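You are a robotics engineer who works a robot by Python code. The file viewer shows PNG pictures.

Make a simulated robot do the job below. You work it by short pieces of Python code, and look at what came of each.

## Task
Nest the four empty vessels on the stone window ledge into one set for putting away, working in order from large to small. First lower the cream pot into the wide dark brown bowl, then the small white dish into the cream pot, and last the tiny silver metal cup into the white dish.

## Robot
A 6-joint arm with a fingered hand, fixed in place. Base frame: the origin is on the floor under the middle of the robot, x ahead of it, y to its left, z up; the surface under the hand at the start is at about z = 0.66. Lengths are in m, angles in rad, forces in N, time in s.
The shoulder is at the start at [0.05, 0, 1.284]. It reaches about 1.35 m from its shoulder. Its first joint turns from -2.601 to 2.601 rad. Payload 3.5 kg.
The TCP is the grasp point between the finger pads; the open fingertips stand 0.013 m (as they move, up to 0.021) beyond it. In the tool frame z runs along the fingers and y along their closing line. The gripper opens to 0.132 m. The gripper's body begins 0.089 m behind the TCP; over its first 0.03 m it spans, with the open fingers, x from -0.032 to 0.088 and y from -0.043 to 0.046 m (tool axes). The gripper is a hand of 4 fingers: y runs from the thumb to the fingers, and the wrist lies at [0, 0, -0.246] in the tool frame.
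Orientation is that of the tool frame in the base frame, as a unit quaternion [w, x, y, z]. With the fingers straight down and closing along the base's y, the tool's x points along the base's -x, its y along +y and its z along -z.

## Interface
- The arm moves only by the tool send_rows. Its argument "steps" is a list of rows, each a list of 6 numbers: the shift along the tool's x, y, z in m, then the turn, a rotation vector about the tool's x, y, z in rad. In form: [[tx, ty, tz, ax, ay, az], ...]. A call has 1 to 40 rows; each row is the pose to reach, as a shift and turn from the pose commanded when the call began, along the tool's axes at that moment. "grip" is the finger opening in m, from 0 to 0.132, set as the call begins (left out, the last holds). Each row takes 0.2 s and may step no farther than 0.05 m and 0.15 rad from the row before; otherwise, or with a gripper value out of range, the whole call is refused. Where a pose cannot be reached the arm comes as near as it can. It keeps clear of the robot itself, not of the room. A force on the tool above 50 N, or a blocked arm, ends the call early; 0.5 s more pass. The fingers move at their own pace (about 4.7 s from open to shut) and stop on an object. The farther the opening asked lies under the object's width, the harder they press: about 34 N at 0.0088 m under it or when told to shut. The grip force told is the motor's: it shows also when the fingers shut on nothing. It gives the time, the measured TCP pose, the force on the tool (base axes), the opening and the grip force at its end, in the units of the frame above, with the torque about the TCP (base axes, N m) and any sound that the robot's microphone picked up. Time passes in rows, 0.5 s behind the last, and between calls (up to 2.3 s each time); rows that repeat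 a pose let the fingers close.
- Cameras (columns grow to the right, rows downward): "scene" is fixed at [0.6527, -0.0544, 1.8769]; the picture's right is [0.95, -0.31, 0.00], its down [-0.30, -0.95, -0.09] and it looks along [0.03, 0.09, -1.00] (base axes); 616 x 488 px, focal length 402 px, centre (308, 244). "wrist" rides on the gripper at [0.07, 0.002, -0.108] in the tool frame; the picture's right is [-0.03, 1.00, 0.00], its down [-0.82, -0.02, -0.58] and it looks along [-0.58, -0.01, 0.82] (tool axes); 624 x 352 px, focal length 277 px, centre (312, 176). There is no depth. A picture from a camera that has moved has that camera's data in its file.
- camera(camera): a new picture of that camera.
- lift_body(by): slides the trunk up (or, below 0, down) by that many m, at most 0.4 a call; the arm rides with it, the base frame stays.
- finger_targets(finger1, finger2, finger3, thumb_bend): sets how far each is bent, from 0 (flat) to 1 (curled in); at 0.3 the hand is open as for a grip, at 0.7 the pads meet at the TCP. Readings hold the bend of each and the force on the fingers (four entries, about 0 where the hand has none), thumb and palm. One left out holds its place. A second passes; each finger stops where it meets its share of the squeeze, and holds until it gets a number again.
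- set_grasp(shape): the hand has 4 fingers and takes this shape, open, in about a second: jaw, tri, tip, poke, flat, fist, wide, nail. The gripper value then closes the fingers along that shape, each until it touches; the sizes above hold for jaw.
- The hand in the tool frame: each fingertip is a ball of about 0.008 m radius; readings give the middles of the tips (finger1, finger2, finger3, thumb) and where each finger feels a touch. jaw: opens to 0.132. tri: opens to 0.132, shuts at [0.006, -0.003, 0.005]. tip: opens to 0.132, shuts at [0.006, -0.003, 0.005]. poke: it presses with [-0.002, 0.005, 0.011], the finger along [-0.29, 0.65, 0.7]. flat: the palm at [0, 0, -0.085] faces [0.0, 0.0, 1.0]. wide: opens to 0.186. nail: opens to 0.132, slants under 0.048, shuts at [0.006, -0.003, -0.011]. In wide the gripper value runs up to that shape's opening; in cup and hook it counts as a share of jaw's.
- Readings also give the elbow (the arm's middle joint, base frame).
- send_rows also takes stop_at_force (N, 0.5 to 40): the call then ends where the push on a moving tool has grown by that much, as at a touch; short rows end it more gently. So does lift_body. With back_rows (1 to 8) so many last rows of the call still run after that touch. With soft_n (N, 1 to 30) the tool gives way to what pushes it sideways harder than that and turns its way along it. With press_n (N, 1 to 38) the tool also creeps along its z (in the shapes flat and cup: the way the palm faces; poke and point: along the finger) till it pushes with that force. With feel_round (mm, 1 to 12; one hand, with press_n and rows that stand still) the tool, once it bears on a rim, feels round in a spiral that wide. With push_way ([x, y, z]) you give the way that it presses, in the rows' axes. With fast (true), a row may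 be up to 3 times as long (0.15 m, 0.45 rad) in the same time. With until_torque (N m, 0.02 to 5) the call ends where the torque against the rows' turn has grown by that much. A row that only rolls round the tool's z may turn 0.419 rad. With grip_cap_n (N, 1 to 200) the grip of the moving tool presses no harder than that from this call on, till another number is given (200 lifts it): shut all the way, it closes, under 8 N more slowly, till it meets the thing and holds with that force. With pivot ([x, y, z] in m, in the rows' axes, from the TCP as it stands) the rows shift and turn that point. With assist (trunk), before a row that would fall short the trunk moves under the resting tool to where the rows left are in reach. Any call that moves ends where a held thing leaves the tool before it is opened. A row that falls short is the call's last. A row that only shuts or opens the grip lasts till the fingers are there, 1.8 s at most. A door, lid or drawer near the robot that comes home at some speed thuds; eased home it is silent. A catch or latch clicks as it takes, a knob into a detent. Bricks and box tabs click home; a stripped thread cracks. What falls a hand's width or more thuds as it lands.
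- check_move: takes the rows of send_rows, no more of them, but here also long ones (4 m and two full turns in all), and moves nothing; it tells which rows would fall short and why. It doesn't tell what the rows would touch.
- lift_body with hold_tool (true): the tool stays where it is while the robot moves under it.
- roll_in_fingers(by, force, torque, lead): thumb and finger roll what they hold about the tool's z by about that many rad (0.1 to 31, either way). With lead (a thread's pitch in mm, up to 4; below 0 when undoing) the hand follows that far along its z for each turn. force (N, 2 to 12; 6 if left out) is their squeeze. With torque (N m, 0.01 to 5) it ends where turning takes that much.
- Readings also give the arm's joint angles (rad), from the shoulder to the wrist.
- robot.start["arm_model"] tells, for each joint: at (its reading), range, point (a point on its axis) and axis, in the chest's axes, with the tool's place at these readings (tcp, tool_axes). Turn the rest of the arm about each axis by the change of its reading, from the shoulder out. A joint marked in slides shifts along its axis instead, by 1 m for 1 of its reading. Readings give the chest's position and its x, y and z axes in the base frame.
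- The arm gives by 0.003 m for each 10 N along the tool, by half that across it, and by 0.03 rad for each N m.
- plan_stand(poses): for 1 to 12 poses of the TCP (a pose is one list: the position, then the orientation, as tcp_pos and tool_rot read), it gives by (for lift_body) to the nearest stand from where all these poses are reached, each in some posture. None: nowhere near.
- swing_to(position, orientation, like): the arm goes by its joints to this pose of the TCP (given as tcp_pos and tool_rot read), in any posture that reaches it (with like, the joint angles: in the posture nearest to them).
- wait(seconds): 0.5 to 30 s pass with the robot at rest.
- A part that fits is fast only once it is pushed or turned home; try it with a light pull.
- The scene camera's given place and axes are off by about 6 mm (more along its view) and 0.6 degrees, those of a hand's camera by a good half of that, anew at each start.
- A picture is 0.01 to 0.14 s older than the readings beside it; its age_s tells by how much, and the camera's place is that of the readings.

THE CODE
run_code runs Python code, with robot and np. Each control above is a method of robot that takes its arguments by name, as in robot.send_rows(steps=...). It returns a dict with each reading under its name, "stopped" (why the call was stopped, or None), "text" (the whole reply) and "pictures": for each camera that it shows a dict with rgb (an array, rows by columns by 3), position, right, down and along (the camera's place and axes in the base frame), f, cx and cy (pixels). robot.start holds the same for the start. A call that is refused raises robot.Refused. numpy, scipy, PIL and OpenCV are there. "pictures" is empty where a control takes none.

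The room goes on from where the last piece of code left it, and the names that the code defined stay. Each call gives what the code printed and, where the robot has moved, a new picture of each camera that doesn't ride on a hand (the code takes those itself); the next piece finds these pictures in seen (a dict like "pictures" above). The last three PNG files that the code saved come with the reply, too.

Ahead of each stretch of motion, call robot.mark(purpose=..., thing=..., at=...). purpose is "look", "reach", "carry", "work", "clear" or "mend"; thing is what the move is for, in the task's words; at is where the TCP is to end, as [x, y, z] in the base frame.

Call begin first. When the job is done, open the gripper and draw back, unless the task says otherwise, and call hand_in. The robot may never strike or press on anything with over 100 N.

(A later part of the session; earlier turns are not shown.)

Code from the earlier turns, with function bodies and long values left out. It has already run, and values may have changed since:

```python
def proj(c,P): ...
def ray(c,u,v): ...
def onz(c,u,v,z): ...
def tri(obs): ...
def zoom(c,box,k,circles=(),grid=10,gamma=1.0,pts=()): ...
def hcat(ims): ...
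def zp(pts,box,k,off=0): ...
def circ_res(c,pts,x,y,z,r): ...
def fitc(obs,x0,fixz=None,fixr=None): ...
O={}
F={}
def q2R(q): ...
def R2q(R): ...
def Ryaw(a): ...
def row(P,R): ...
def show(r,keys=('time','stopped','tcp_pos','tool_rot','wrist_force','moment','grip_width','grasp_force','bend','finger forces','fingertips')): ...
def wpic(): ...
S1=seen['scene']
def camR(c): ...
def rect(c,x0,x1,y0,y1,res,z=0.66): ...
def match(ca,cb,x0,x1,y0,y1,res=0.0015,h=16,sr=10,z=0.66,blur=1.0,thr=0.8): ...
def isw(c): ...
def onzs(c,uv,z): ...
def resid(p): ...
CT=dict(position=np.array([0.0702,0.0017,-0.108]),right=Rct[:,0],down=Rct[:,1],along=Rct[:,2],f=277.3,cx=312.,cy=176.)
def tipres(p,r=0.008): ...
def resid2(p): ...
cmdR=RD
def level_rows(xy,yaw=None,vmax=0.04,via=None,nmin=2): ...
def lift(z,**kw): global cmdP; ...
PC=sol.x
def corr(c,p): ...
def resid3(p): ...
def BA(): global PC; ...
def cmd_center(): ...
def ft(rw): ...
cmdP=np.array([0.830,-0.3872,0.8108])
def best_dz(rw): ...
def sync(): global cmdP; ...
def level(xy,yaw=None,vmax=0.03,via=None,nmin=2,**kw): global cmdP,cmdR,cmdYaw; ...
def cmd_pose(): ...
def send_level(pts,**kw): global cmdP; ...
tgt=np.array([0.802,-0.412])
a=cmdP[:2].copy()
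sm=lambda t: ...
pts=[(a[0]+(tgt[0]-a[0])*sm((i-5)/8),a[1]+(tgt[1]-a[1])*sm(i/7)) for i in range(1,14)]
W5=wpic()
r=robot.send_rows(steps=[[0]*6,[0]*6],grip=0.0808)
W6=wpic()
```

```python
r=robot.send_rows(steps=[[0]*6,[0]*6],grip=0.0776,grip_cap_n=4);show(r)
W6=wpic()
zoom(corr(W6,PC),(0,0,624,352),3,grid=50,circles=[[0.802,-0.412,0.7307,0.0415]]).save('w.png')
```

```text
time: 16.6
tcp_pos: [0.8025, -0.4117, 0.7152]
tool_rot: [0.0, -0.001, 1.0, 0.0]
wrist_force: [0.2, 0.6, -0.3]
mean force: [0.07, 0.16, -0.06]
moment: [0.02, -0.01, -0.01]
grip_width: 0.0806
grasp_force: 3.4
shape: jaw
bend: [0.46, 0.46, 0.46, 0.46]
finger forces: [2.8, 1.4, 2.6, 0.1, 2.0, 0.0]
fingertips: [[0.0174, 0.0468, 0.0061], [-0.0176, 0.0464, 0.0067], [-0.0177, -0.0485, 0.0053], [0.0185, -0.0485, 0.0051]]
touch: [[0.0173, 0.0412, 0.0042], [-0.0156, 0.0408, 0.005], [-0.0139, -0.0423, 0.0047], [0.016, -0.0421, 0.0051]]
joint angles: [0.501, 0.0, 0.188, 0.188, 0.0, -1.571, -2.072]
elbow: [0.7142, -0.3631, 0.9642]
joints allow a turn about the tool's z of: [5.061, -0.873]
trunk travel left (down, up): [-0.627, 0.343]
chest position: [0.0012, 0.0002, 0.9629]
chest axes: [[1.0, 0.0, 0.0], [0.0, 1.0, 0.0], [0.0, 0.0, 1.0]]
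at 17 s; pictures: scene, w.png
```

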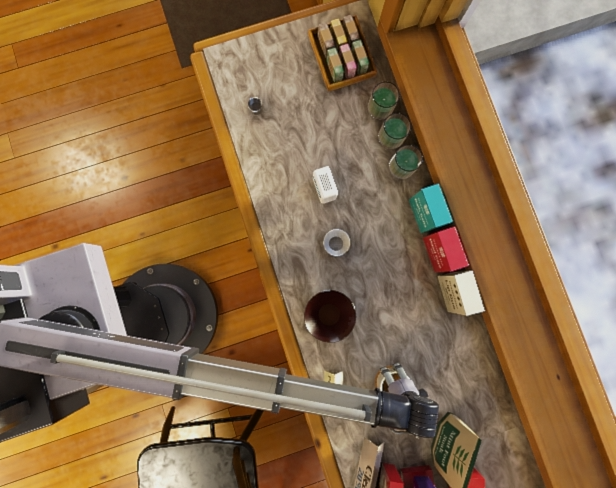

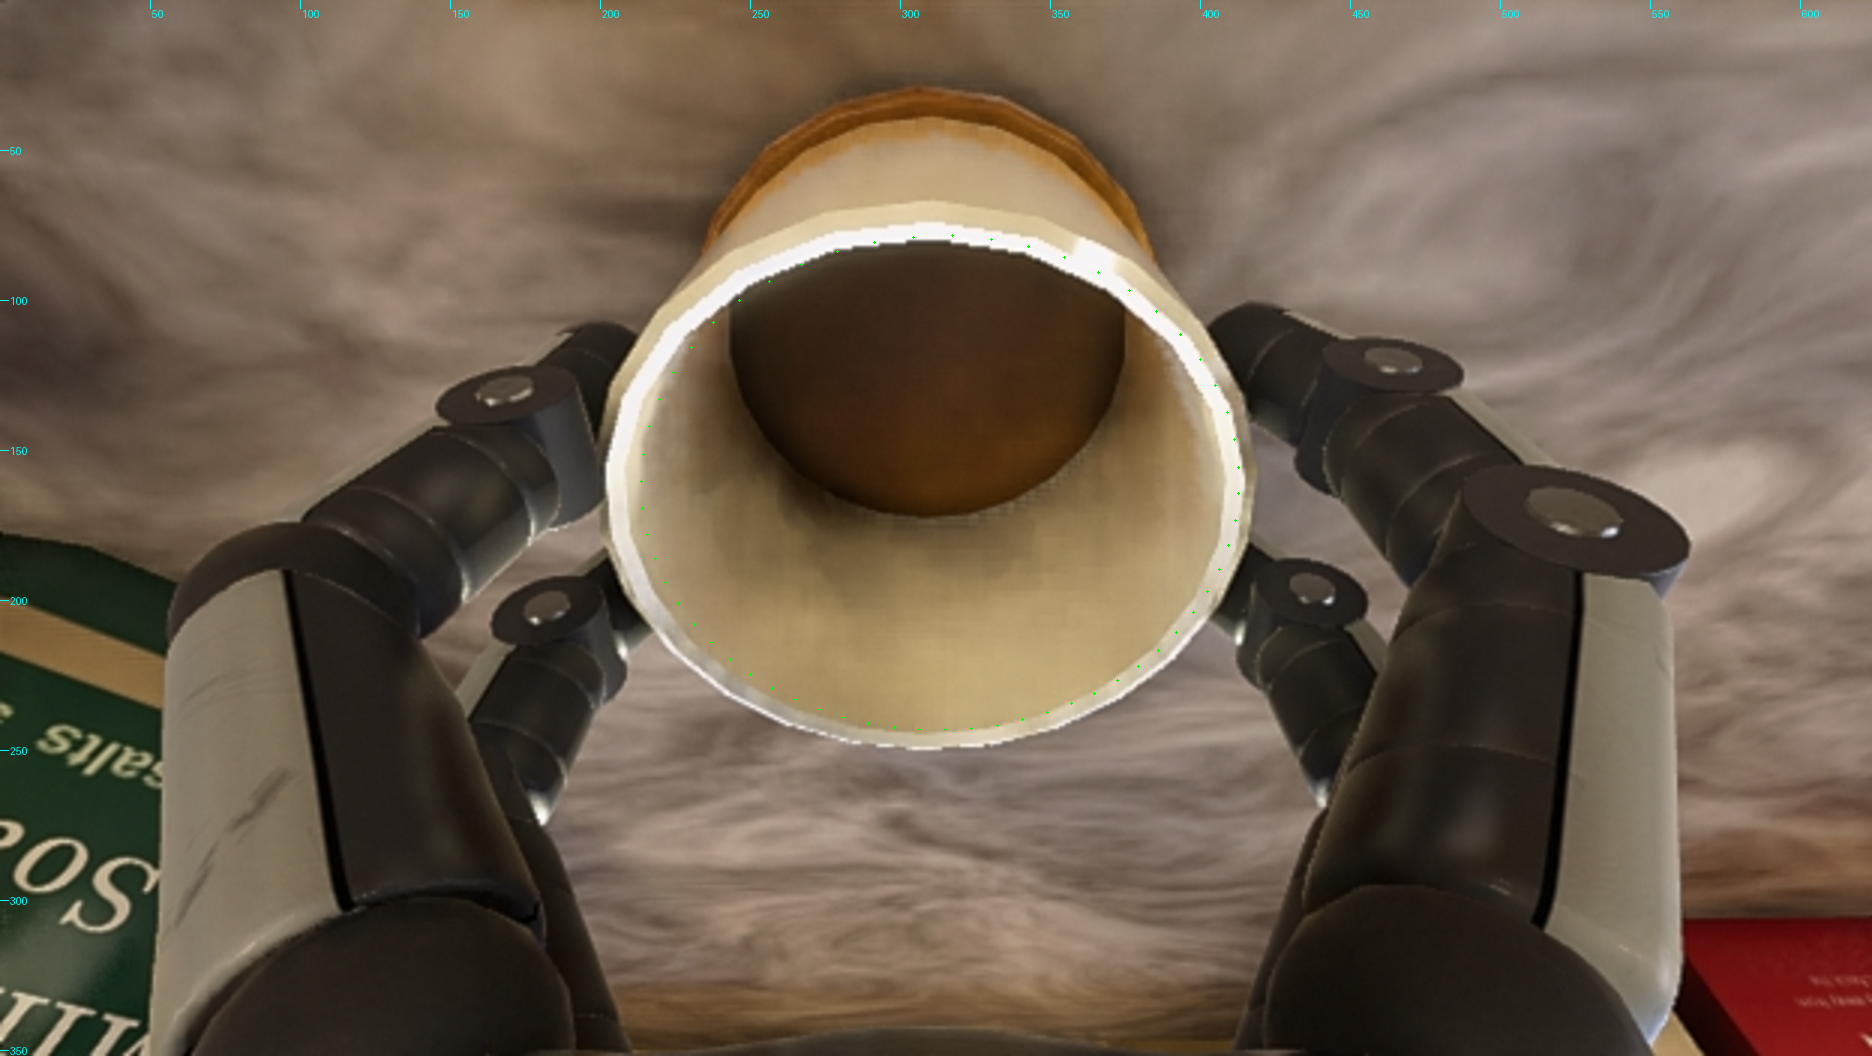

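```python
robot.mark(purpose='carry',thing='cream pot',at=[0.691,-0.168,0.735])
cmdP[2]=0.716
r=lift(0.728)
W7=wpic()
hcat([zoom(W6,(170,10,450,270),3,grid=50),zoom(W7,(170,10,450,270),3,grid=50)]).save('w.png')
```

```text
time: 17.4
tcp_pos: [0.8025, -0.4126, 0.7278]
tool_rot: [0.0, -0.001, 1.0, 0.0]
wrist_force: [0.9, 0.9, -1.2]
moment: [0.02, -0.03, 0.01]
grip_width: 0.0806
grasp_force: 3.9
shape: jaw
bend: [0.46, 0.46, 0.46, 0.46]
finger forces: [2.7, 1.5, 2.7, 0.0, 2.0, 0.0]
fingertips: [[0.0174, 0.0468, 0.0061], [-0.0176, 0.0464, 0.0067], [-0.0177, -0.0485, 0.0053], [0.0185, -0.0485, 0.0051]]
touch: [[0.0171, 0.0426, 0.0052], [-0.0159, 0.0402, 0.0053], [-0.0154, -0.0422, 0.005], [0.0163, -0.0421, 0.0047]]
joint angles: [0.501, 0.0, 0.188, 0.188, 0.0, -1.571, -2.072]
elbow: [0.7133, -0.3664, 0.9744]
trunk travel left (down, up): [-0.639, 0.331]
chest position: [0.0008, -0.0001, 0.9745]
chest axes: [[1.0, 0.0, -0.0001], [0.0, 1.0, 0.0001], [0.0001, -0.0001, 1.0]]
at 17 s; pictures: scene, w.png
```

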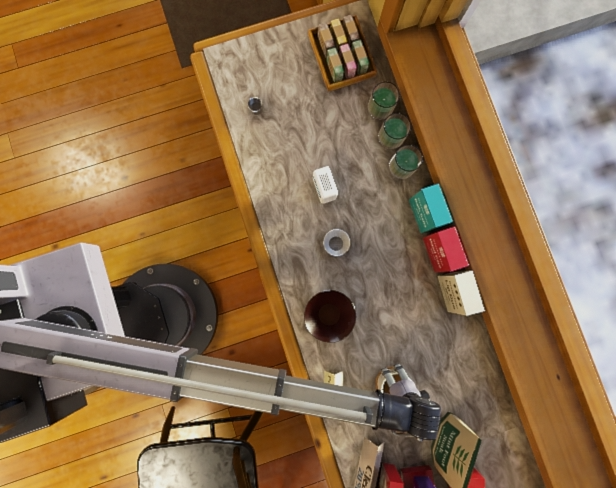

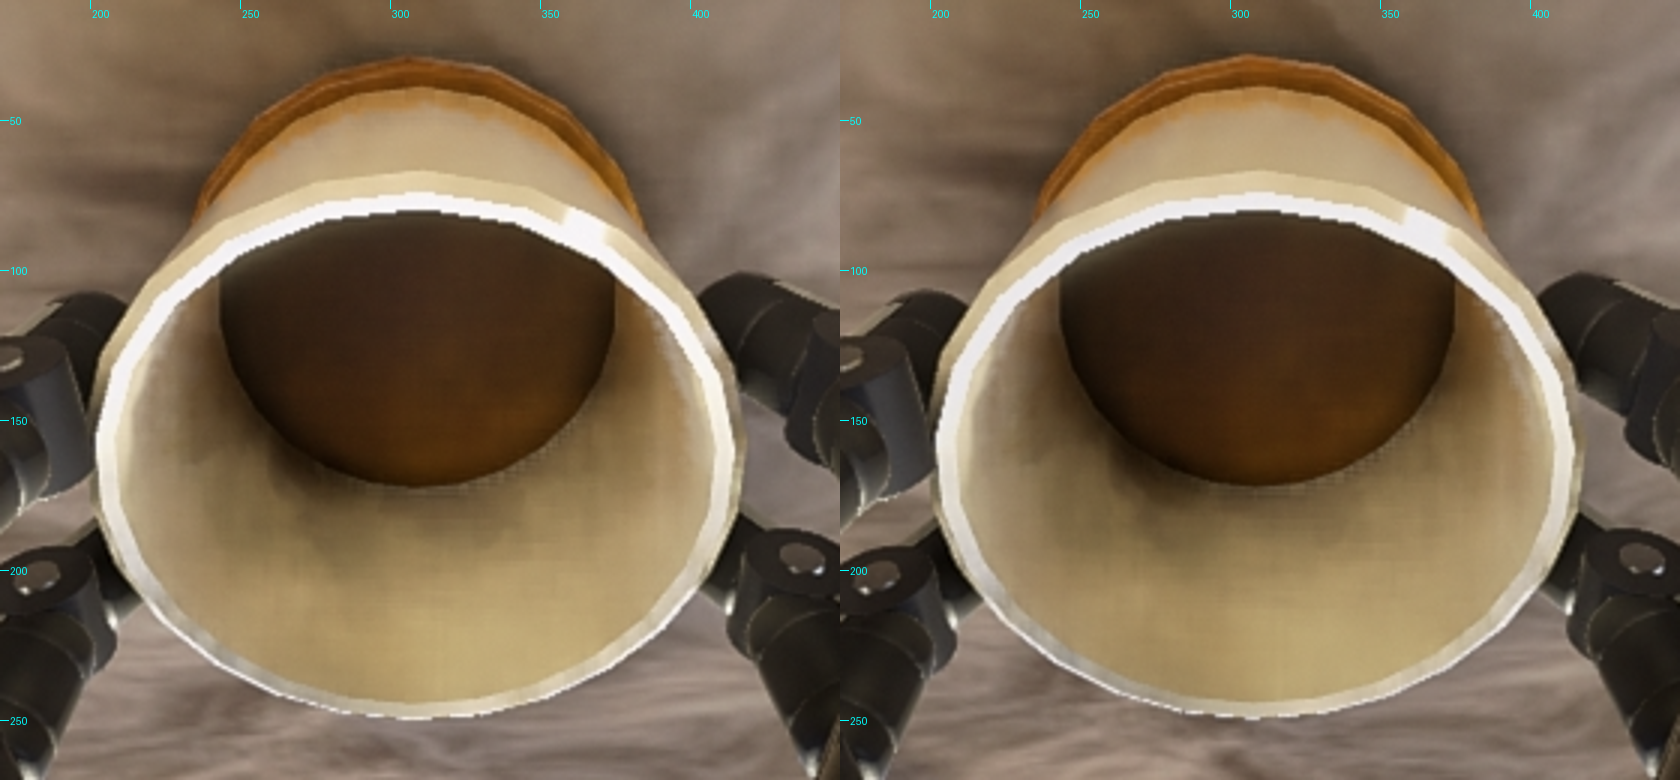

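```python
ct=corr(CT,PC)
pin=zp([(955,440),(965,375),(1000,305),(1070,255),(1165,218),(1262,210),(1360,220),(1440,262),(1505,320),(1545,390),(1557,455),(1545,530),(1510,590),(1455,645),(1390,680),(1260,703),(1120,675),(1050,632),(995,572),(962,505)],(170,10),3,840)
pfl=zp([(1060,310),(1080,385),(1130,445),(1195,478),(1260,486),(1325,474),(1385,440),(1432,385),(1454,315)],(170,10),3,840)
a=fitc([(ct,pin)],[0,0,-0.015,0.0415],fixz=-0.0152);b=fitc([(ct,pfl)],[0,0,0.049,0.04],fixz=0.0487);print(a,b)
off=cmdR.apply([*(a[0][:2]+b[0][:2])/2,0])[:2];print(off)
BOWL=np.array([0.6912,-0.1683])
r=lift(0.795)
print(sync())
r=level(BOWL-off,vmax=0.028);R8=r
W8=wpic()
zoom(corr(W8,PC),(0,0,624,352),3,grid=50,gamma=.6,circles=[F['bowlrim'][0]]).save('w.png')
```

```text
(array([ 0.0022, -0.0004, -0.0152,  0.0413]), 1.04) (array([ 0.0009, -0.0006,  0.0487,  0.0398]), 0.32)
[-0.00155 -0.0005 ]
time: 18.8
tcp_pos: [0.8022, -0.413, 0.7953]
tool_rot: [0.0, -0.001, 1.0, 0.0]
wrist_force: [-0.3, 0.2, -2.5]
moment: [0.0, -0.03, 0.01]
grip_width: 0.0806
grasp_force: 4.3
shape: jaw
bend: [0.46, 0.46, 0.46, 0.46]
finger forces: [2.8, 1.5, 2.6, 0.0, 2.0, 0.0]
fingertips: [[0.0174, 0.0468, 0.0061], [-0.0176, 0.0464, 0.0067], [-0.0177, -0.0485, 0.0053], [0.0185, -0.0485, 0.0051]]
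touch: [[0.0169, 0.0422, 0.0052], [-0.0159, 0.0405, 0.0047], [-0.0147, -0.0429, 0.0044], [0.0159, -0.0426, 0.0049]]
joint angles: [0.501, 0.0, 0.188, 0.188, 0.0, -1.571, -2.073]
elbow: [0.7139, -0.3635, 1.0425]
trunk travel left (down, up): [-0.706, 0.264]
chest position: [-0.0008, 0.0008, 1.0415]
chest axes: [[1.0, 0.0, -0.0001], [0.0, 1.0, 0.0001], [0.0001, -0.0001, 1.0]]
(array([ 0.802 , -0.4122,  0.7946]), array([-1.e+00,  0.e+00,  2.e-04]), array([ 0.e+00,  1.e+00, -3.e-04]))
dz -0.001250000000000005 -0.0035 0.001
time: 22.5
tcp_pos: [0.6931, -0.1681, 0.7952]
tool_rot: [0.0, -0.001, 1.0, 0.0]
wrist_force: [0.4, -1.2, -1.8]
moment: [-0.03, -0.02, 0.04]
grip_width: 0.0806
grasp_force: 4.0
shape: jaw
bend: [0.46, 0.46, 0.46, 0.46]
finger forces: [2.9, 1.6, 2.6, 0.1, 2.0, 0.1]
fingertips: [[0.0174, 0.0468, 0.0061], [-0.0176, 0.0464, 0.0067], [-0.0177, -0.0485, 0.0053], [0.0185, -0.0485, 0.0051]]
touch: [[0.0164, 0.0422, 0.0049], [-0.0157, 0.0413, 0.0051], [-0.0149, -0.0426, 0.0051], [0.0165, -0.0419, 0.0047]]
joint angles: [0.255, 0.0, 0.093, 0.093, 0.0, -1.571, -1.826]
elbow: [0.5975, -0.1414, 1.0416]
joints allow a turn about the tool's z of: [4.712, -1.047]
trunk travel left (down, up): [-0.706, 0.264]
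chest position: [-0.0008, 0.0009, 1.0416]
chest axes: [[1.0, 0.0, -0.0001], [0.0, 1.0, 0.0], [0.0001, 0.0, 1.0]]
at 23 s; pictures: scene, w.png
```

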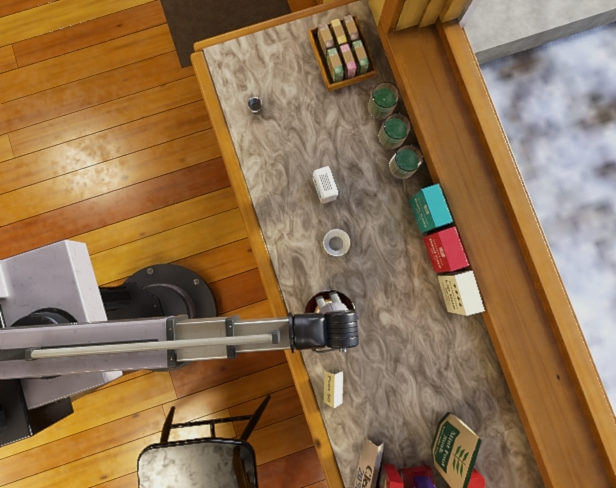

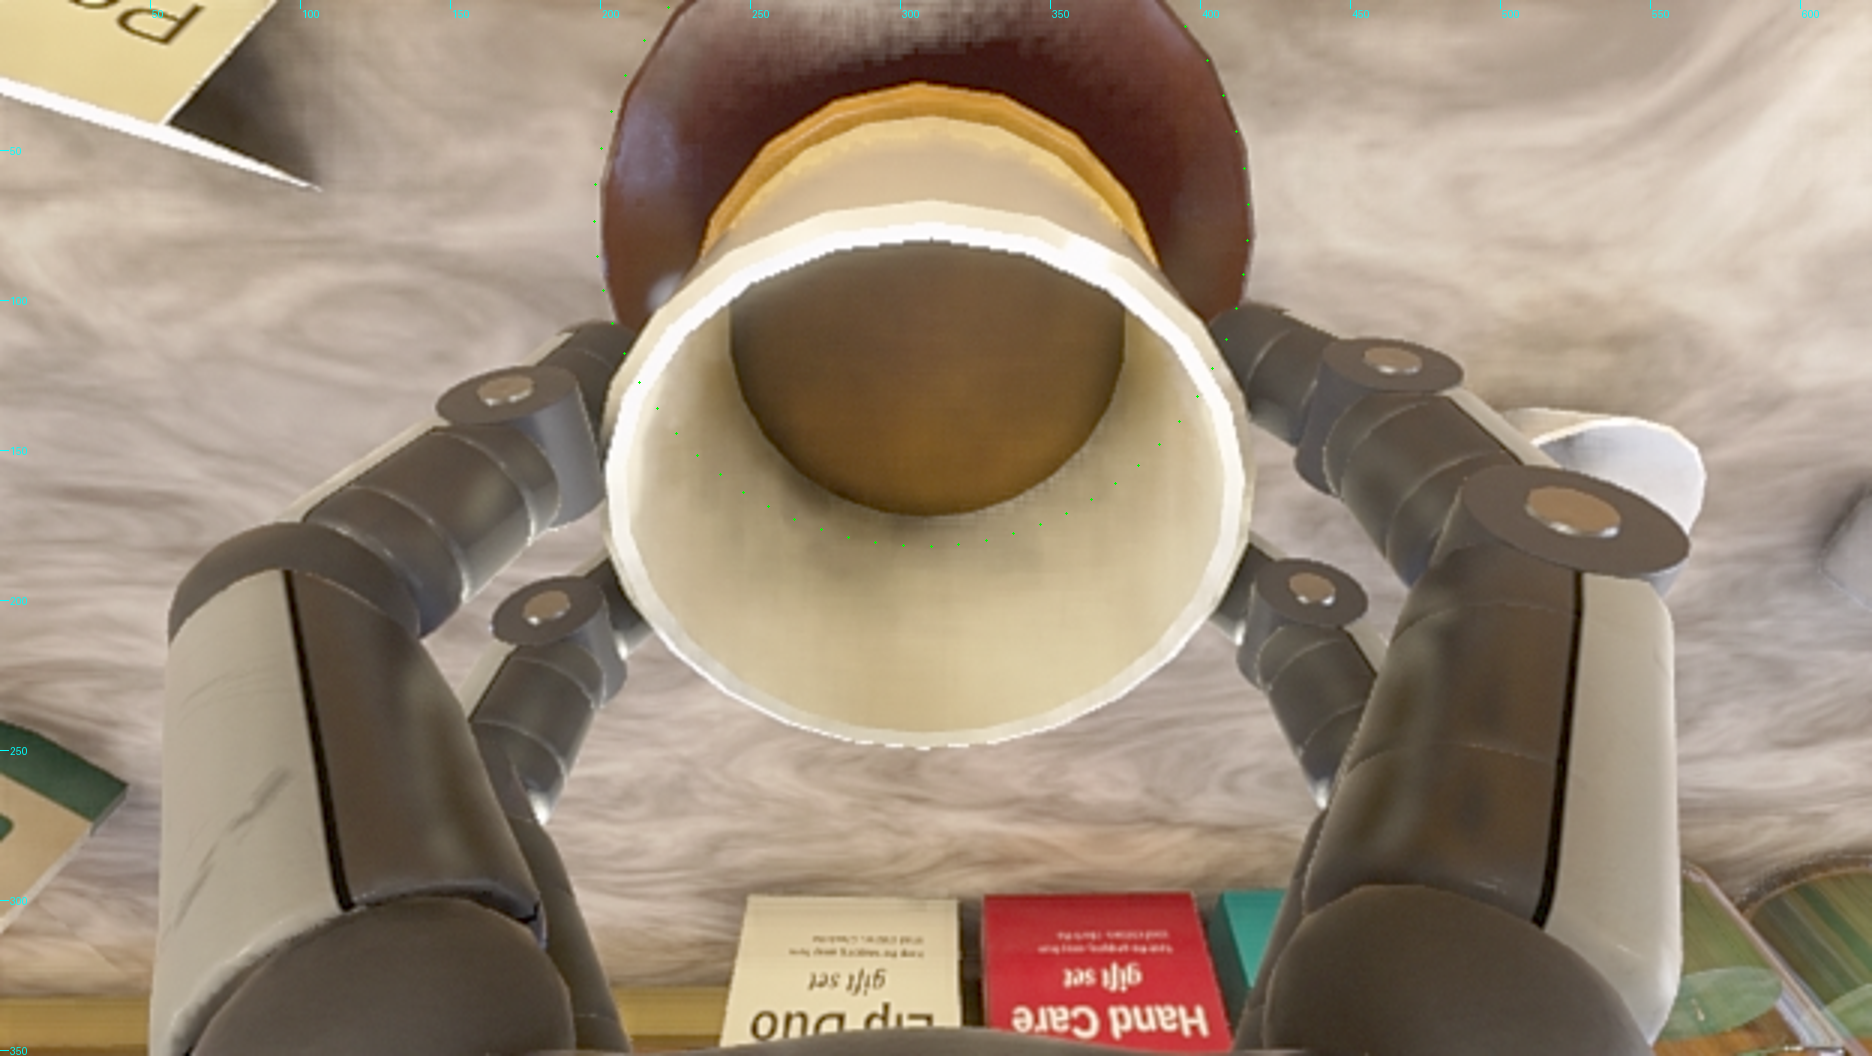

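```python
r=lift(0.754)
r=lift(0.724,stop_at_force=2.5);R9=r
W9=wpic()
zoom(corr(W9,PC),(0,0,624,352),3,grid=50,gamma=.6,circles=[F['bowlrim'][0]]).save('w.png')
```

```text
time: 23.6
tcp_pos: [0.6934, -0.1678, 0.755]
tool_rot: [0.0, -0.001, 1.0, 0.0]
wrist_force: [-0.6, 0.2, -2.7]
moment: [-0.01, -0.01, 0.0]
grip_width: 0.0806
grasp_force: 4.3
shape: jaw
bend: [0.46, 0.46, 0.46, 0.46]
finger forces: [2.9, 1.3, 2.3, 0.1, 1.7, 0.0]
fingertips: [[0.0174, 0.0468, 0.0061], [-0.0176, 0.0464, 0.0067], [-0.0177, -0.0485, 0.0053], [0.0194, -0.0477, 0.0049]]
touch: [[0.0163, 0.0417, 0.0055], [-0.0164, 0.0413, 0.0053], [-0.0149, -0.0434, 0.0047], [0.0171, -0.0419, 0.0055]]
joint angles: [0.255, 0.0, 0.093, 0.093, 0.0, -1.571, -1.826]
elbow: [0.595, -0.1419, 1.001]
trunk travel left (down, up): [-0.665, 0.305]
chest position: [0.0002, -0.0004, 1.0016]
chest axes: [[1.0, 0.0, -0.0001], [0.0, 1.0, 0.0], [0.0001, 0.0, 1.0]]
time: 25.6
tcp_pos: [0.6932, -0.1677, 0.7375]
tool_rot: [0.0, -0.001, 1.0, 0.0]
wrist_force: [0.3, 0.5, -2.0]
moment: [-0.02, -0.04, 0.03]
grip_width: 0.0799
grasp_force: 4.1
shape: jaw
bend: [0.46, 0.46, 0.46, 0.46]
finger forces: [3.3, 1.5, 2.6, 0.0, 2.4, 0.0]
fingertips: [[0.0174, 0.0468, 0.0061], [-0.0176, 0.0464, 0.0067], [-0.0177, -0.0485, 0.0053], [0.0194, -0.0477, 0.0049]]
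touch: [[0.0185, 0.042, 0.0041], [-0.0155, 0.0398, 0.0049], [-0.0152, -0.0416, 0.0045], [0.017, -0.0419, 0.0055]]
joint angles: [0.255, 0.0, 0.093, 0.093, 0.0, -1.571, -1.826]
elbow: [0.5951, -0.1413, 0.9866]
trunk travel left (down, up): [-0.648, 0.322]
chest position: [-0.0001, -0.0003, 0.984]
chest axes: [[1.0, 0.0, -0.0001], [0.0, 1.0, 0.0], [0.0001, 0.0, 1.0]]
stopped: the force on the tool changed by as much as was asked; the commanded pose is now the measured one
at 26 s; pictures: scene, w.png
```

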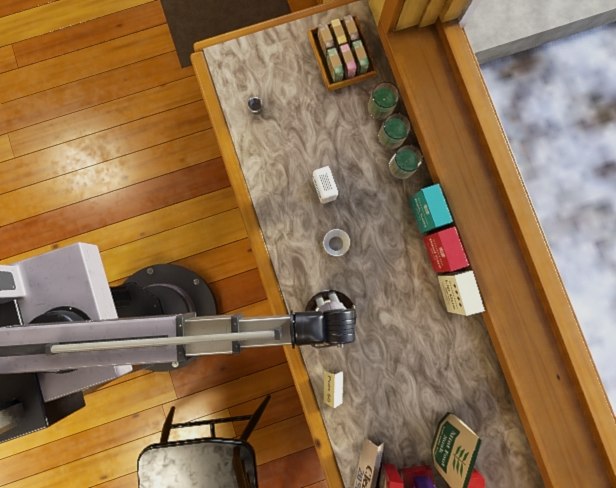

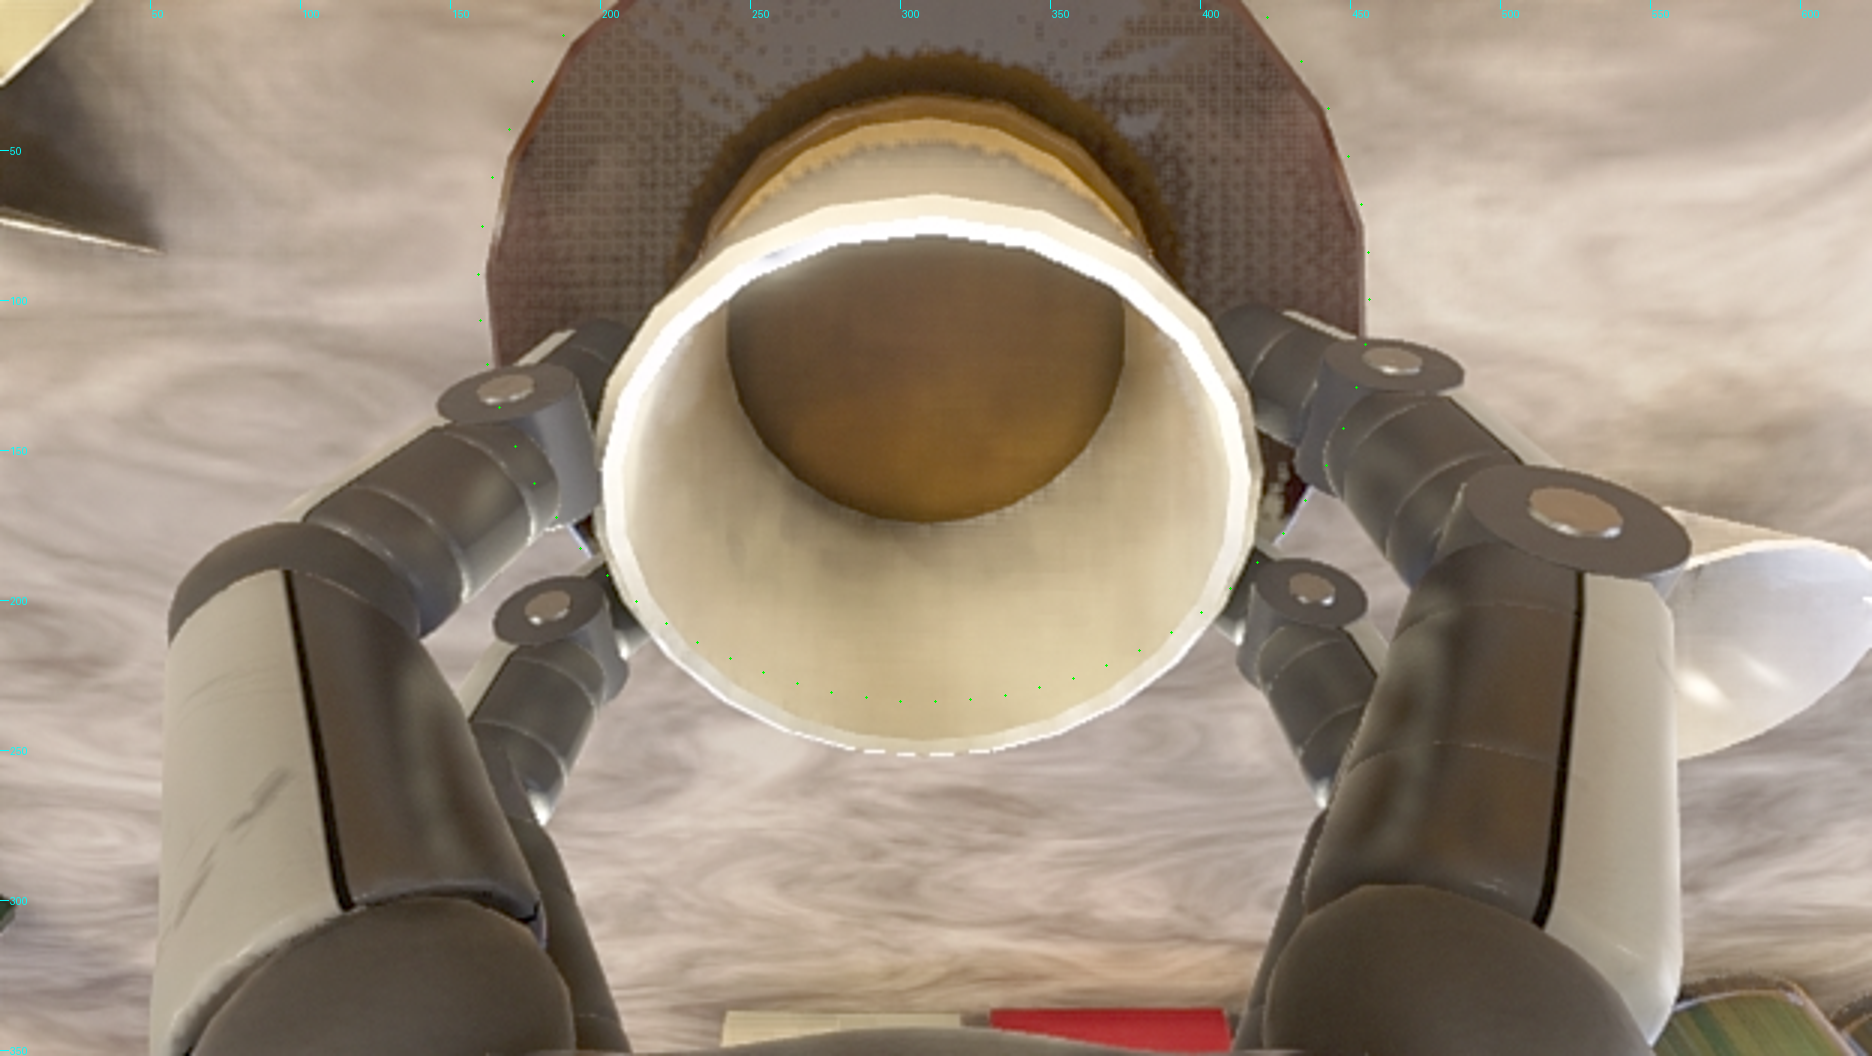

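```python
robot.mark(purpose='clear',thing='cream pot',at=[0.693,-0.168,0.795])
r=robot.send_rows(steps=[[0]*6],grip=0.100);show(r)
W10=wpic()
r=lift(0.795);R11=r
W11=wpic()
zoom(corr(W10,PC),(0,0,624,352),3,grid=50,gamma=.6).save('a.png')
zoom(corr(W11,PC),(180,0,440,220),6,grid=20,gamma=.8).save('w.png')
```

```text
time: 27.0
tcp_pos: [0.6931, -0.1682, 0.7365]
tool_rot: [0.0, -0.001, 1.0, 0.0]
wrist_force: [-0.5, 1.0, -0.9]
mean force: [-0.06, -0.04, -0.41]
moment: [0.04, -0.02, -0.02]
grip_width: 0.0998
grasp_force: 0.1
shape: jaw
bend: [0.4, 0.4, 0.4, 0.4]
finger forces: [0.0, 0.0, 0.0, 0.0, 0.1, 0.1]
fingertips: [[0.0175, 0.0584, 0.0054], [-0.0183, 0.0584, 0.006], [-0.0186, -0.0581, 0.005], [0.0189, -0.058, 0.0048]]
joint angles: [0.255, 0.0, 0.093, 0.093, 0.0, -1.571, -1.826]
elbow: [0.5939, -0.1444, 0.9807]
joints allow a turn about the tool's z of: [4.712, -1.047]
trunk travel left (down, up): [-0.648, 0.322]
chest position: [0.0005, 0.0003, 0.9816]
chest axes: [[1.0, 0.0, 0.0], [0.0, 1.0, 0.0], [0.0, 0.0, 1.0]]
time: 28.3
tcp_pos: [0.6937, -0.1669, 0.7945]
tool_rot: [0.0, -0.001, 1.0, 0.0]
wrist_force: [-0.1, 0.5, -0.1]
moment: [0.03, 0.04, -0.04]
grip_width: 0.1001
grasp_force: 0.1
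shape: jaw
bend: [0.4, 0.4, 0.4, 0.4]
finger forces: [0.0, 0.0, 0.1, 0.0, 0.0, 0.1]
fingertips: [[0.0175, 0.0584, 0.0054], [-0.0183, 0.0584, 0.006], [-0.0186, -0.0581, 0.005], [0.0189, -0.058, 0.0048]]
joint angles: [0.255, 0.0, 0.093, 0.093, 0.0, -1.571, -1.826]
elbow: [0.5942, -0.1424, 1.0431]
trunk travel left (down, up): [-0.705, 0.265]
chest position: [0.0005, -0.0, 1.04]
chest axes: [[1.0, 0.0, 0.0], [0.0, 1.0, 0.0], [0.0, 0.0, 1.0]]
at 28 s; pictures: scene, a.png, w.png
```

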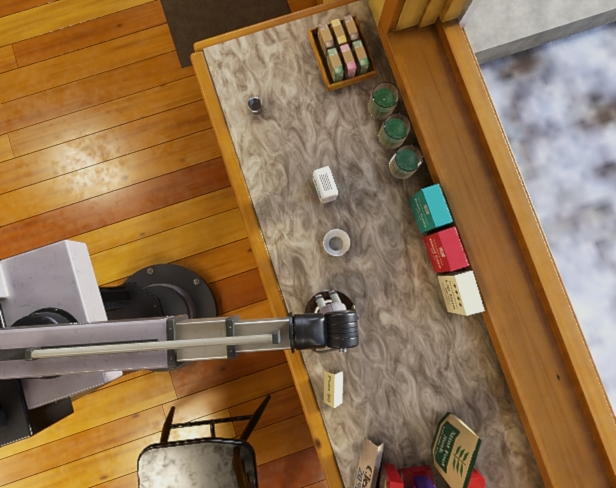

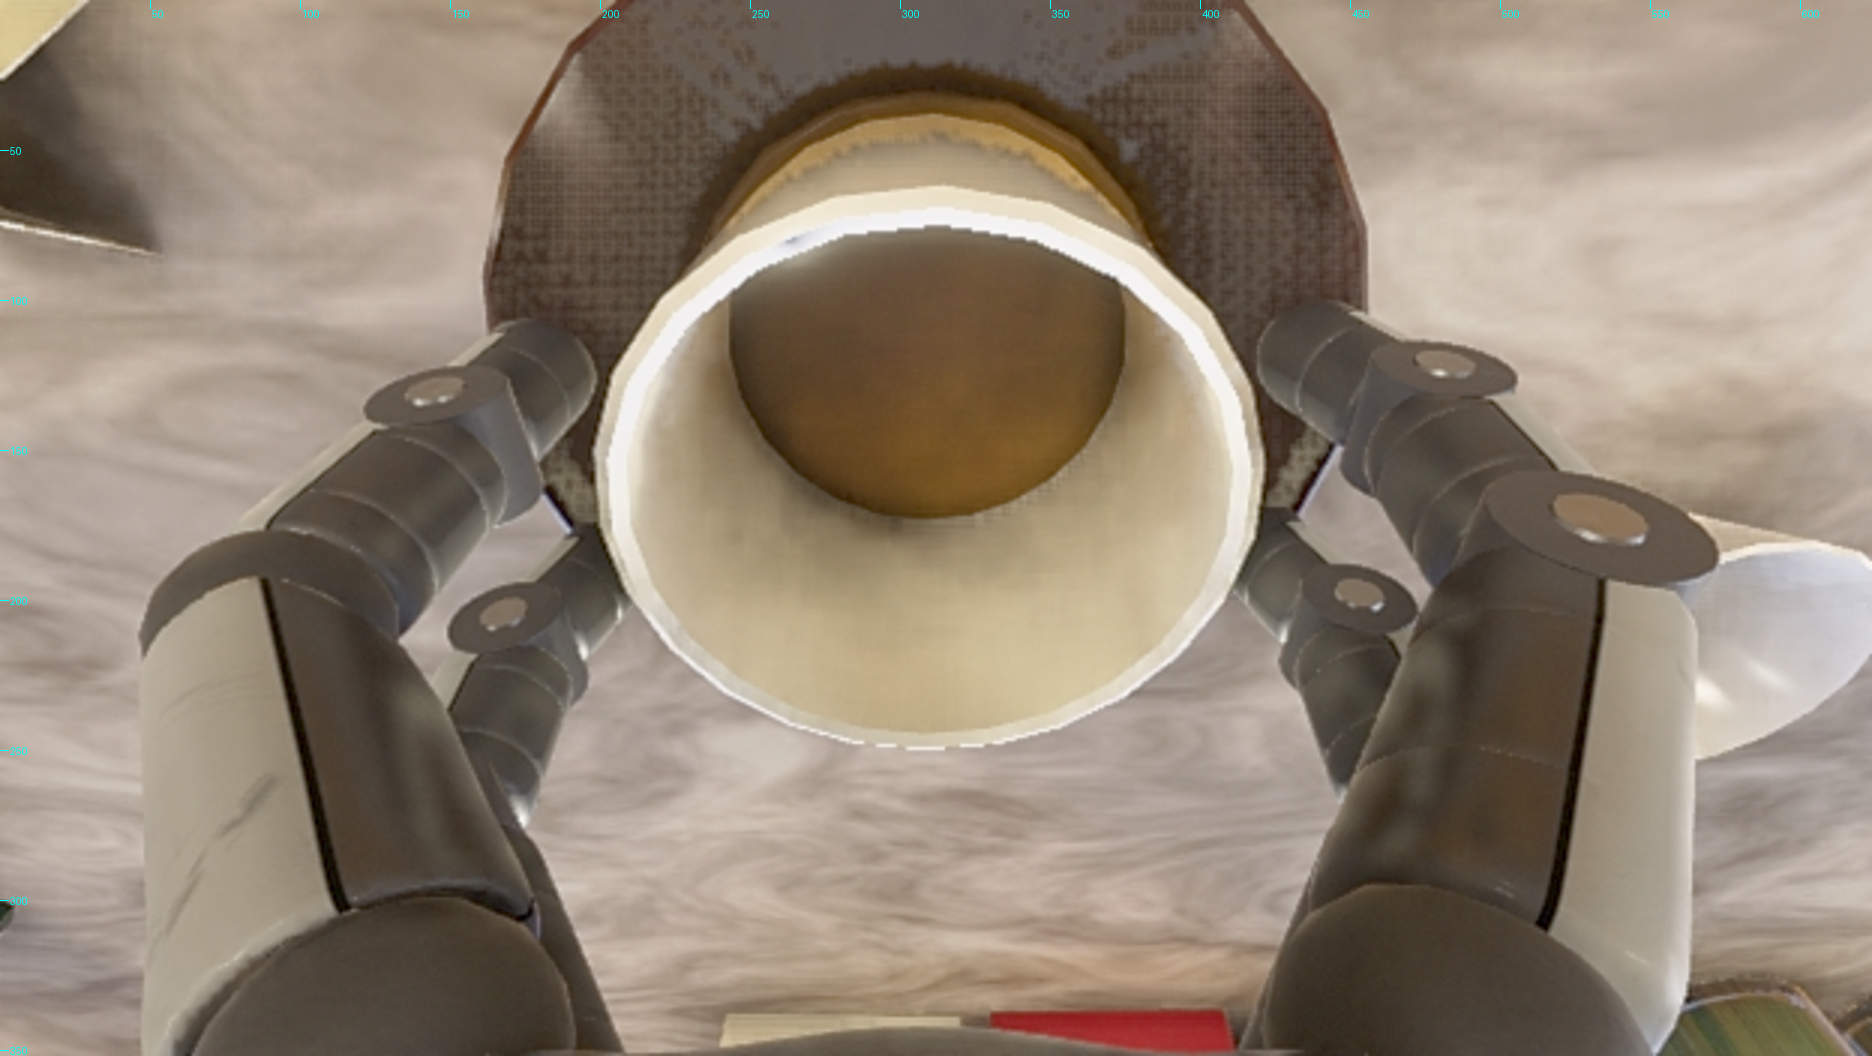

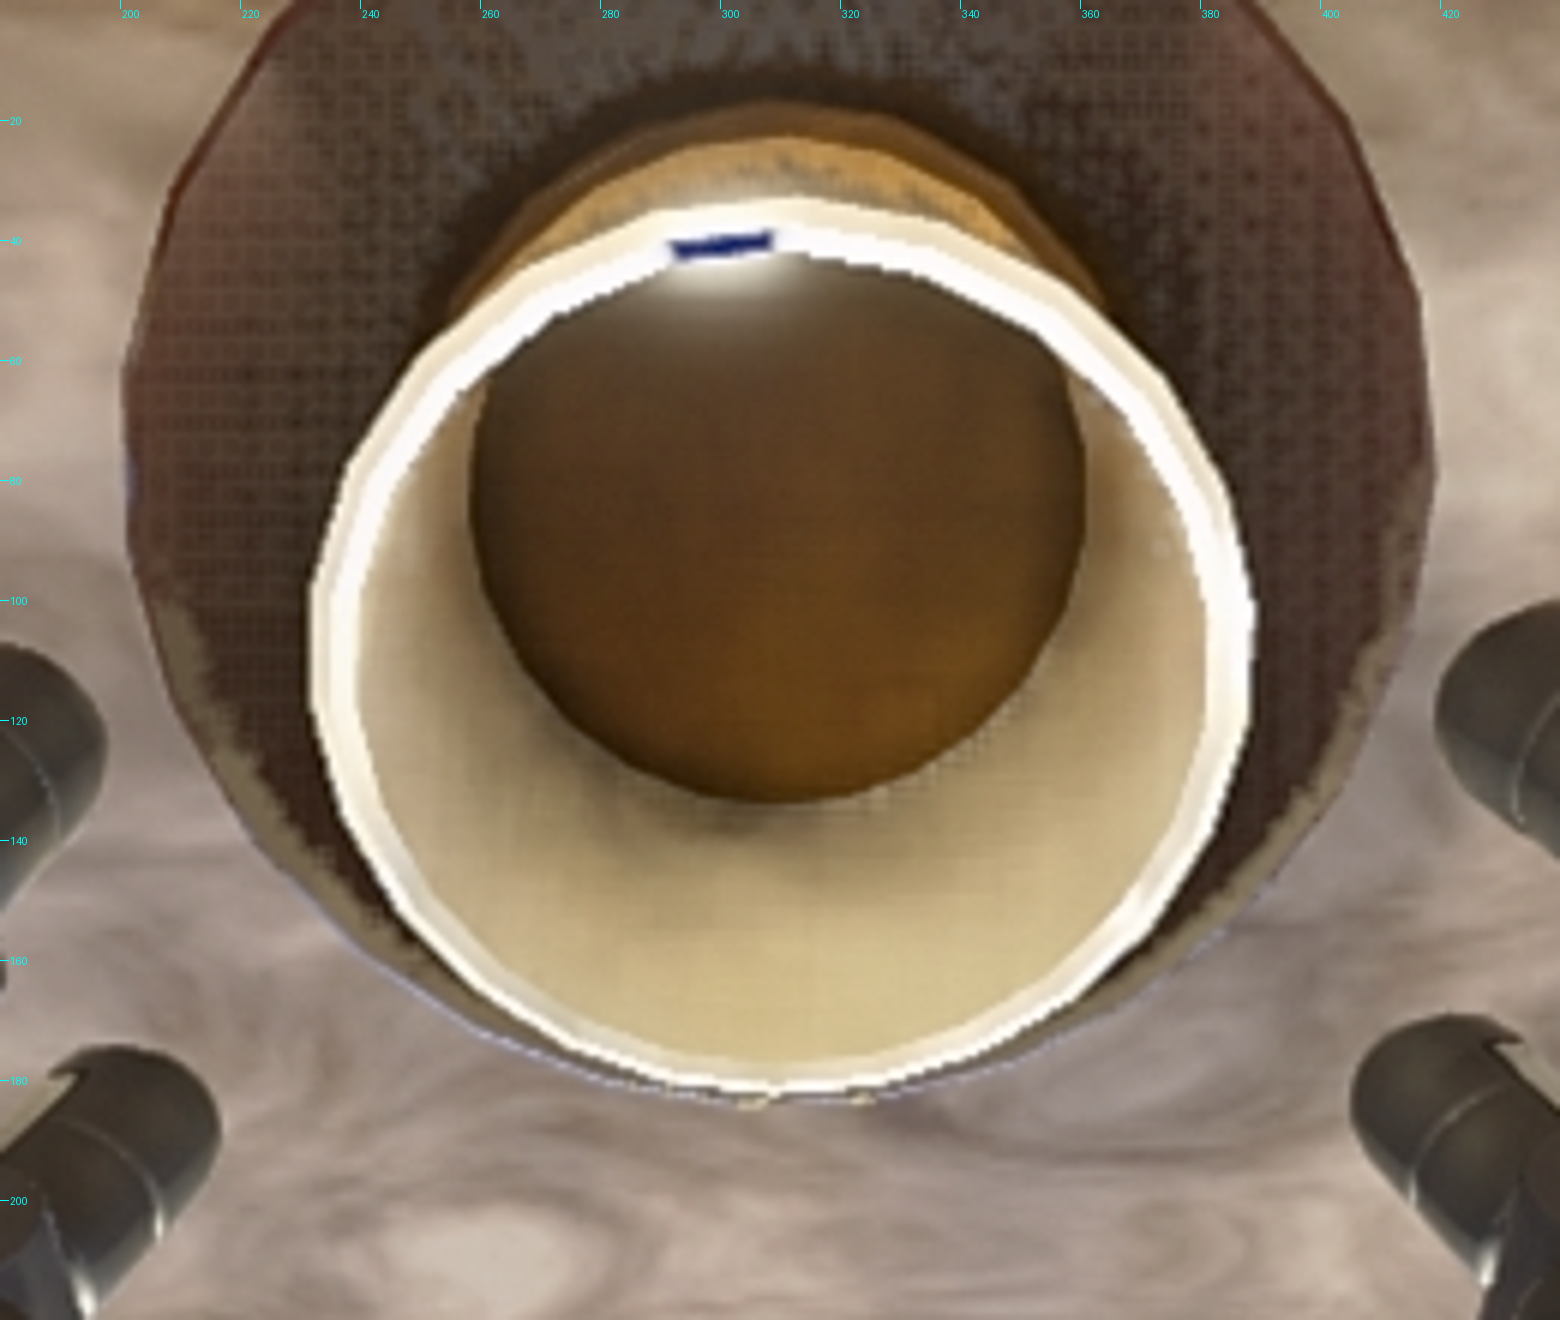

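```python
pin11=zp([(357,640),(385,495),(455,400),(555,320),(670,268),(790,252),(920,276),(1040,335),(1125,410),(1182,510),(1207,625),(1200,740),(1165,840),(1110,930),(1040,985),(950,1035),(860,1056),(770,1062),(680,1052),(590,1018),(500,960),(440,890),(385,795)],(180,0),6)
pfl11=zp([(487,380),(470,490),(490,620),(560,725),(660,785),(780,803),(900,778),(1000,710),(1065,605),(1087,480),(1068,380)],(180,0),6)
pin10=zp([(627,470),(642,398),(686,330),(752,274),(840,236),(940,226),(1030,243),(1115,283),(1180,345),(1220,415),(1232,490),(1218,555),(1178,620),(1125,675),(1035,722),(930,733),(820,720),(740,675),(680,615),(640,548)],(0,0),3)
pfl10=zp([(729,340),(745,420),(790,475),(850,508),(925,519),(1000,508),(1060,475),(1105,420),(1126,340)],(0,0),3)
PIN=fitc([(corr(W10,PC),pin10),(corr(W11,PC),pin11)],[0.691,-0.168,0.755,0.0415]);print(PIN)
PFL=fitc([(corr(W10,PC),pfl10),(corr(W11,PC),pfl11)],[0.691,-0.168,0.69,0.04]);print(PFL)
print(fitc([(ct,pin10)],[0,0,-0.02,0.0415],fixr=0.0412),fitc([(ct,pin11)],[0,0,0.04,0.0415],fixr=0.0412))
print('clock',[onz(corr(S1,PC),u,v,.66).round(3) for u,v in ((321,203),(337,199))])
robot.mark(purpose='reach',thing='small white dish',at=[0.7785,0.0268,0.697])
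print(sync())
r=level([0.7790,0.0270],vmax=0.034);R12=r
W12=wpic()
zoom(corr(W12,PC),(220,0,400,160),8,grid=20,circles=[F['dishrim'][0],F['dishfloor'][0]]).save('w.png')
```

```text
(array([ 0.6891, -0.1679,  0.7544,  0.0404]), 1.16)
(array([ 0.6887, -0.1688,  0.6987,  0.0379]), 0.7)
(array([ 0.0032,  0.0003, -0.0157,  0.0412]), 0.92) (array([0.0035, 0.0007, 0.0413, 0.0412]), 0.49)
clock [array([0.775, 0.16 , 0.66 ]), array([0.826, 0.157, 0.66 ])]
(array([ 0.6932, -0.1678,  0.7941]), array([-1.e+00,  0.e+00,  7.e-04]), array([0., 1., 0.]))
dz -0.0010000000000000052 -0.003 0.001
time: 30.8
tcp_pos: [0.7801, 0.0268, 0.7946]
tool_rot: [0.0, -0.001, 1.0, 0.0]
wrist_force: [-0.8, 0.9, -0.7]
moment: [-0.01, 0.01, 0.02]
grip_width: 0.1001
grasp_force: 0.1
shape: jaw
bend: [0.4, 0.4, 0.4, 0.4]
finger forces: [0.0, 0.0, 0.0, 0.1, 0.0, 0.0]
fingertips: [[0.0175, 0.0584, 0.0054], [-0.0183, 0.0584, 0.006], [-0.0186, -0.0581, 0.005], [0.0189, -0.058, 0.0048]]
joint angles: [-0.037, 0.0, 0.126, 0.126, 0.0, -1.571, -1.532]
elbow: [0.6827, 0.0232, 1.0442]
joints allow a turn about the tool's z of: [4.538, -1.396]
trunk travel left (down, up): [-0.705, 0.265]
chest position: [0.0005, -0.0, 1.04]
chest axes: [[1.0, 0.0, 0.0], [0.0, 1.0, 0.0], [0.0, 0.0, 1.0]]
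at 31 s; pictures: scene, w.png
```

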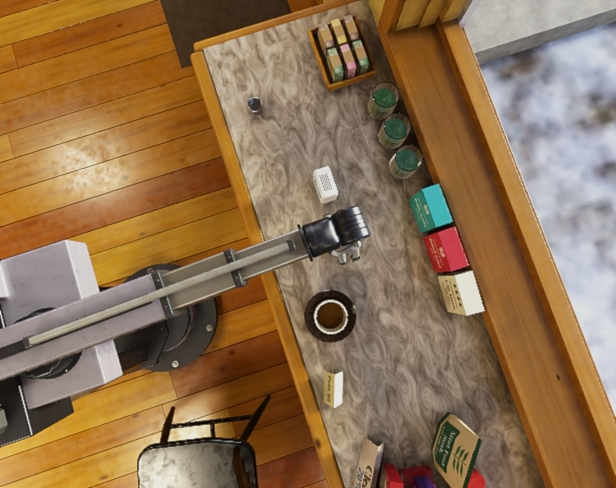

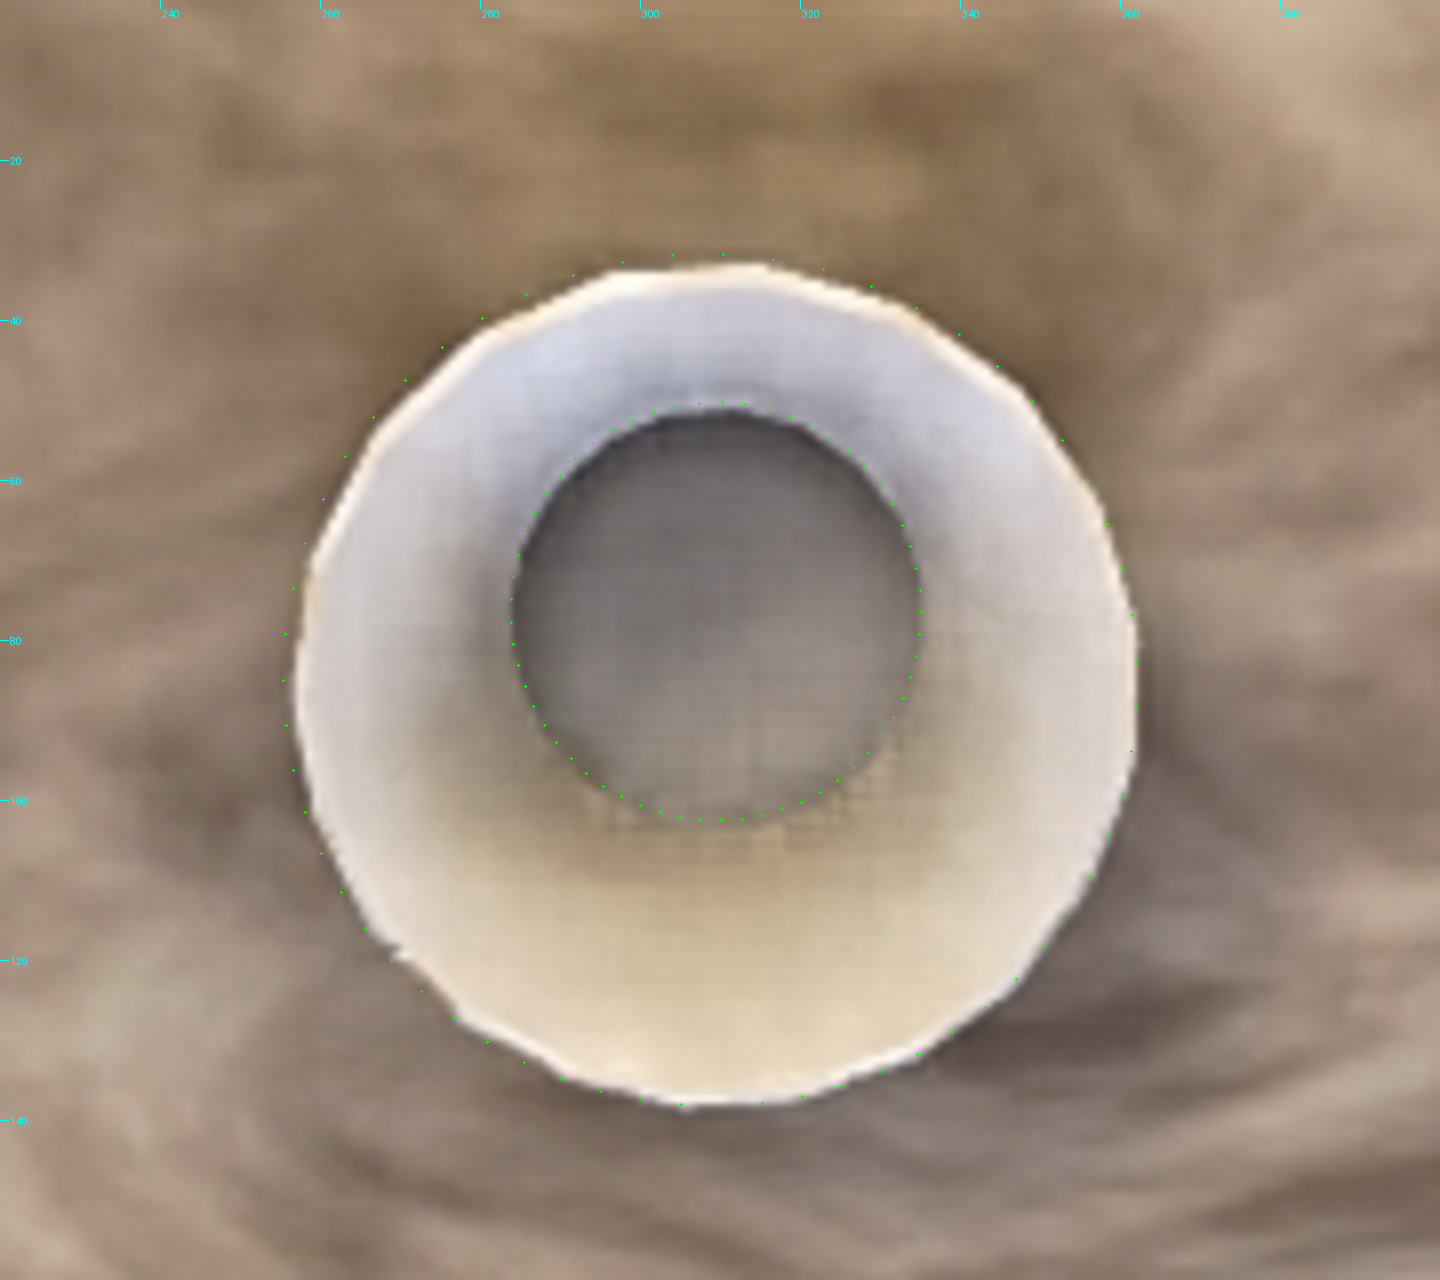

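```python
S12=seen['scene']
O['dishrim'].append((W12,zp([(293,690),(312,560),(372,430),(480,330),(615,270),(765,264),(905,305),(1020,388),(1100,500),(1138,630),(1136,760),(1092,885),(1015,988),(920,1058),(810,1098),(690,1110),(565,1082),(460,1022),(370,935),(312,815)],(220,0),8)))
print(fitc([(corr(c,PC),p) for c,p in O['dishrim']],F['dishrim'][0]))
cmdP[2]=0.7943
r=lift(0.696);R13=r
W13=wpic()
zoom(corr(W13,PC),(130,50,490,250),5,grid=20,circles=[F['dishrim'][0],F['dishfloor'][0]]).save('w.png')
```

```text
(array([0.779 , 0.0271, 0.6946, 0.0402]), 0.27)
time: 32.5
tcp_pos: [0.7793, 0.028, 0.6961]
tool_rot: [0.0, -0.001, 1.0, 0.0]
wrist_force: [0.1, -0.5, -0.3]
moment: [-0.02, 0.03, 0.01]
grip_width: 0.1001
grasp_force: 0.1
shape: jaw
bend: [0.4, 0.4, 0.4, 0.4]
finger forces: [0.2, 0.0, 0.0, 0.1, 0.1, 0.0]
fingertips: [[0.0175, 0.0584, 0.0054], [-0.0183, 0.0584, 0.006], [-0.0186, -0.0581, 0.005], [0.0189, -0.058, 0.0048]]
joint angles: [-0.037, 0.0, 0.126, 0.126, 0.0, -1.571, -1.534]
elbow: [0.6782, 0.0237, 0.9431]
trunk travel left (down, up): [-0.607, 0.363]
chest position: [-0.0, 0.0008, 0.9416]
chest axes: [[1.0, 0.0, 0.0], [0.0, 1.0, 0.0], [0.0, 0.0, 1.0]]
at 32 s; pictures: scene, w.png
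```

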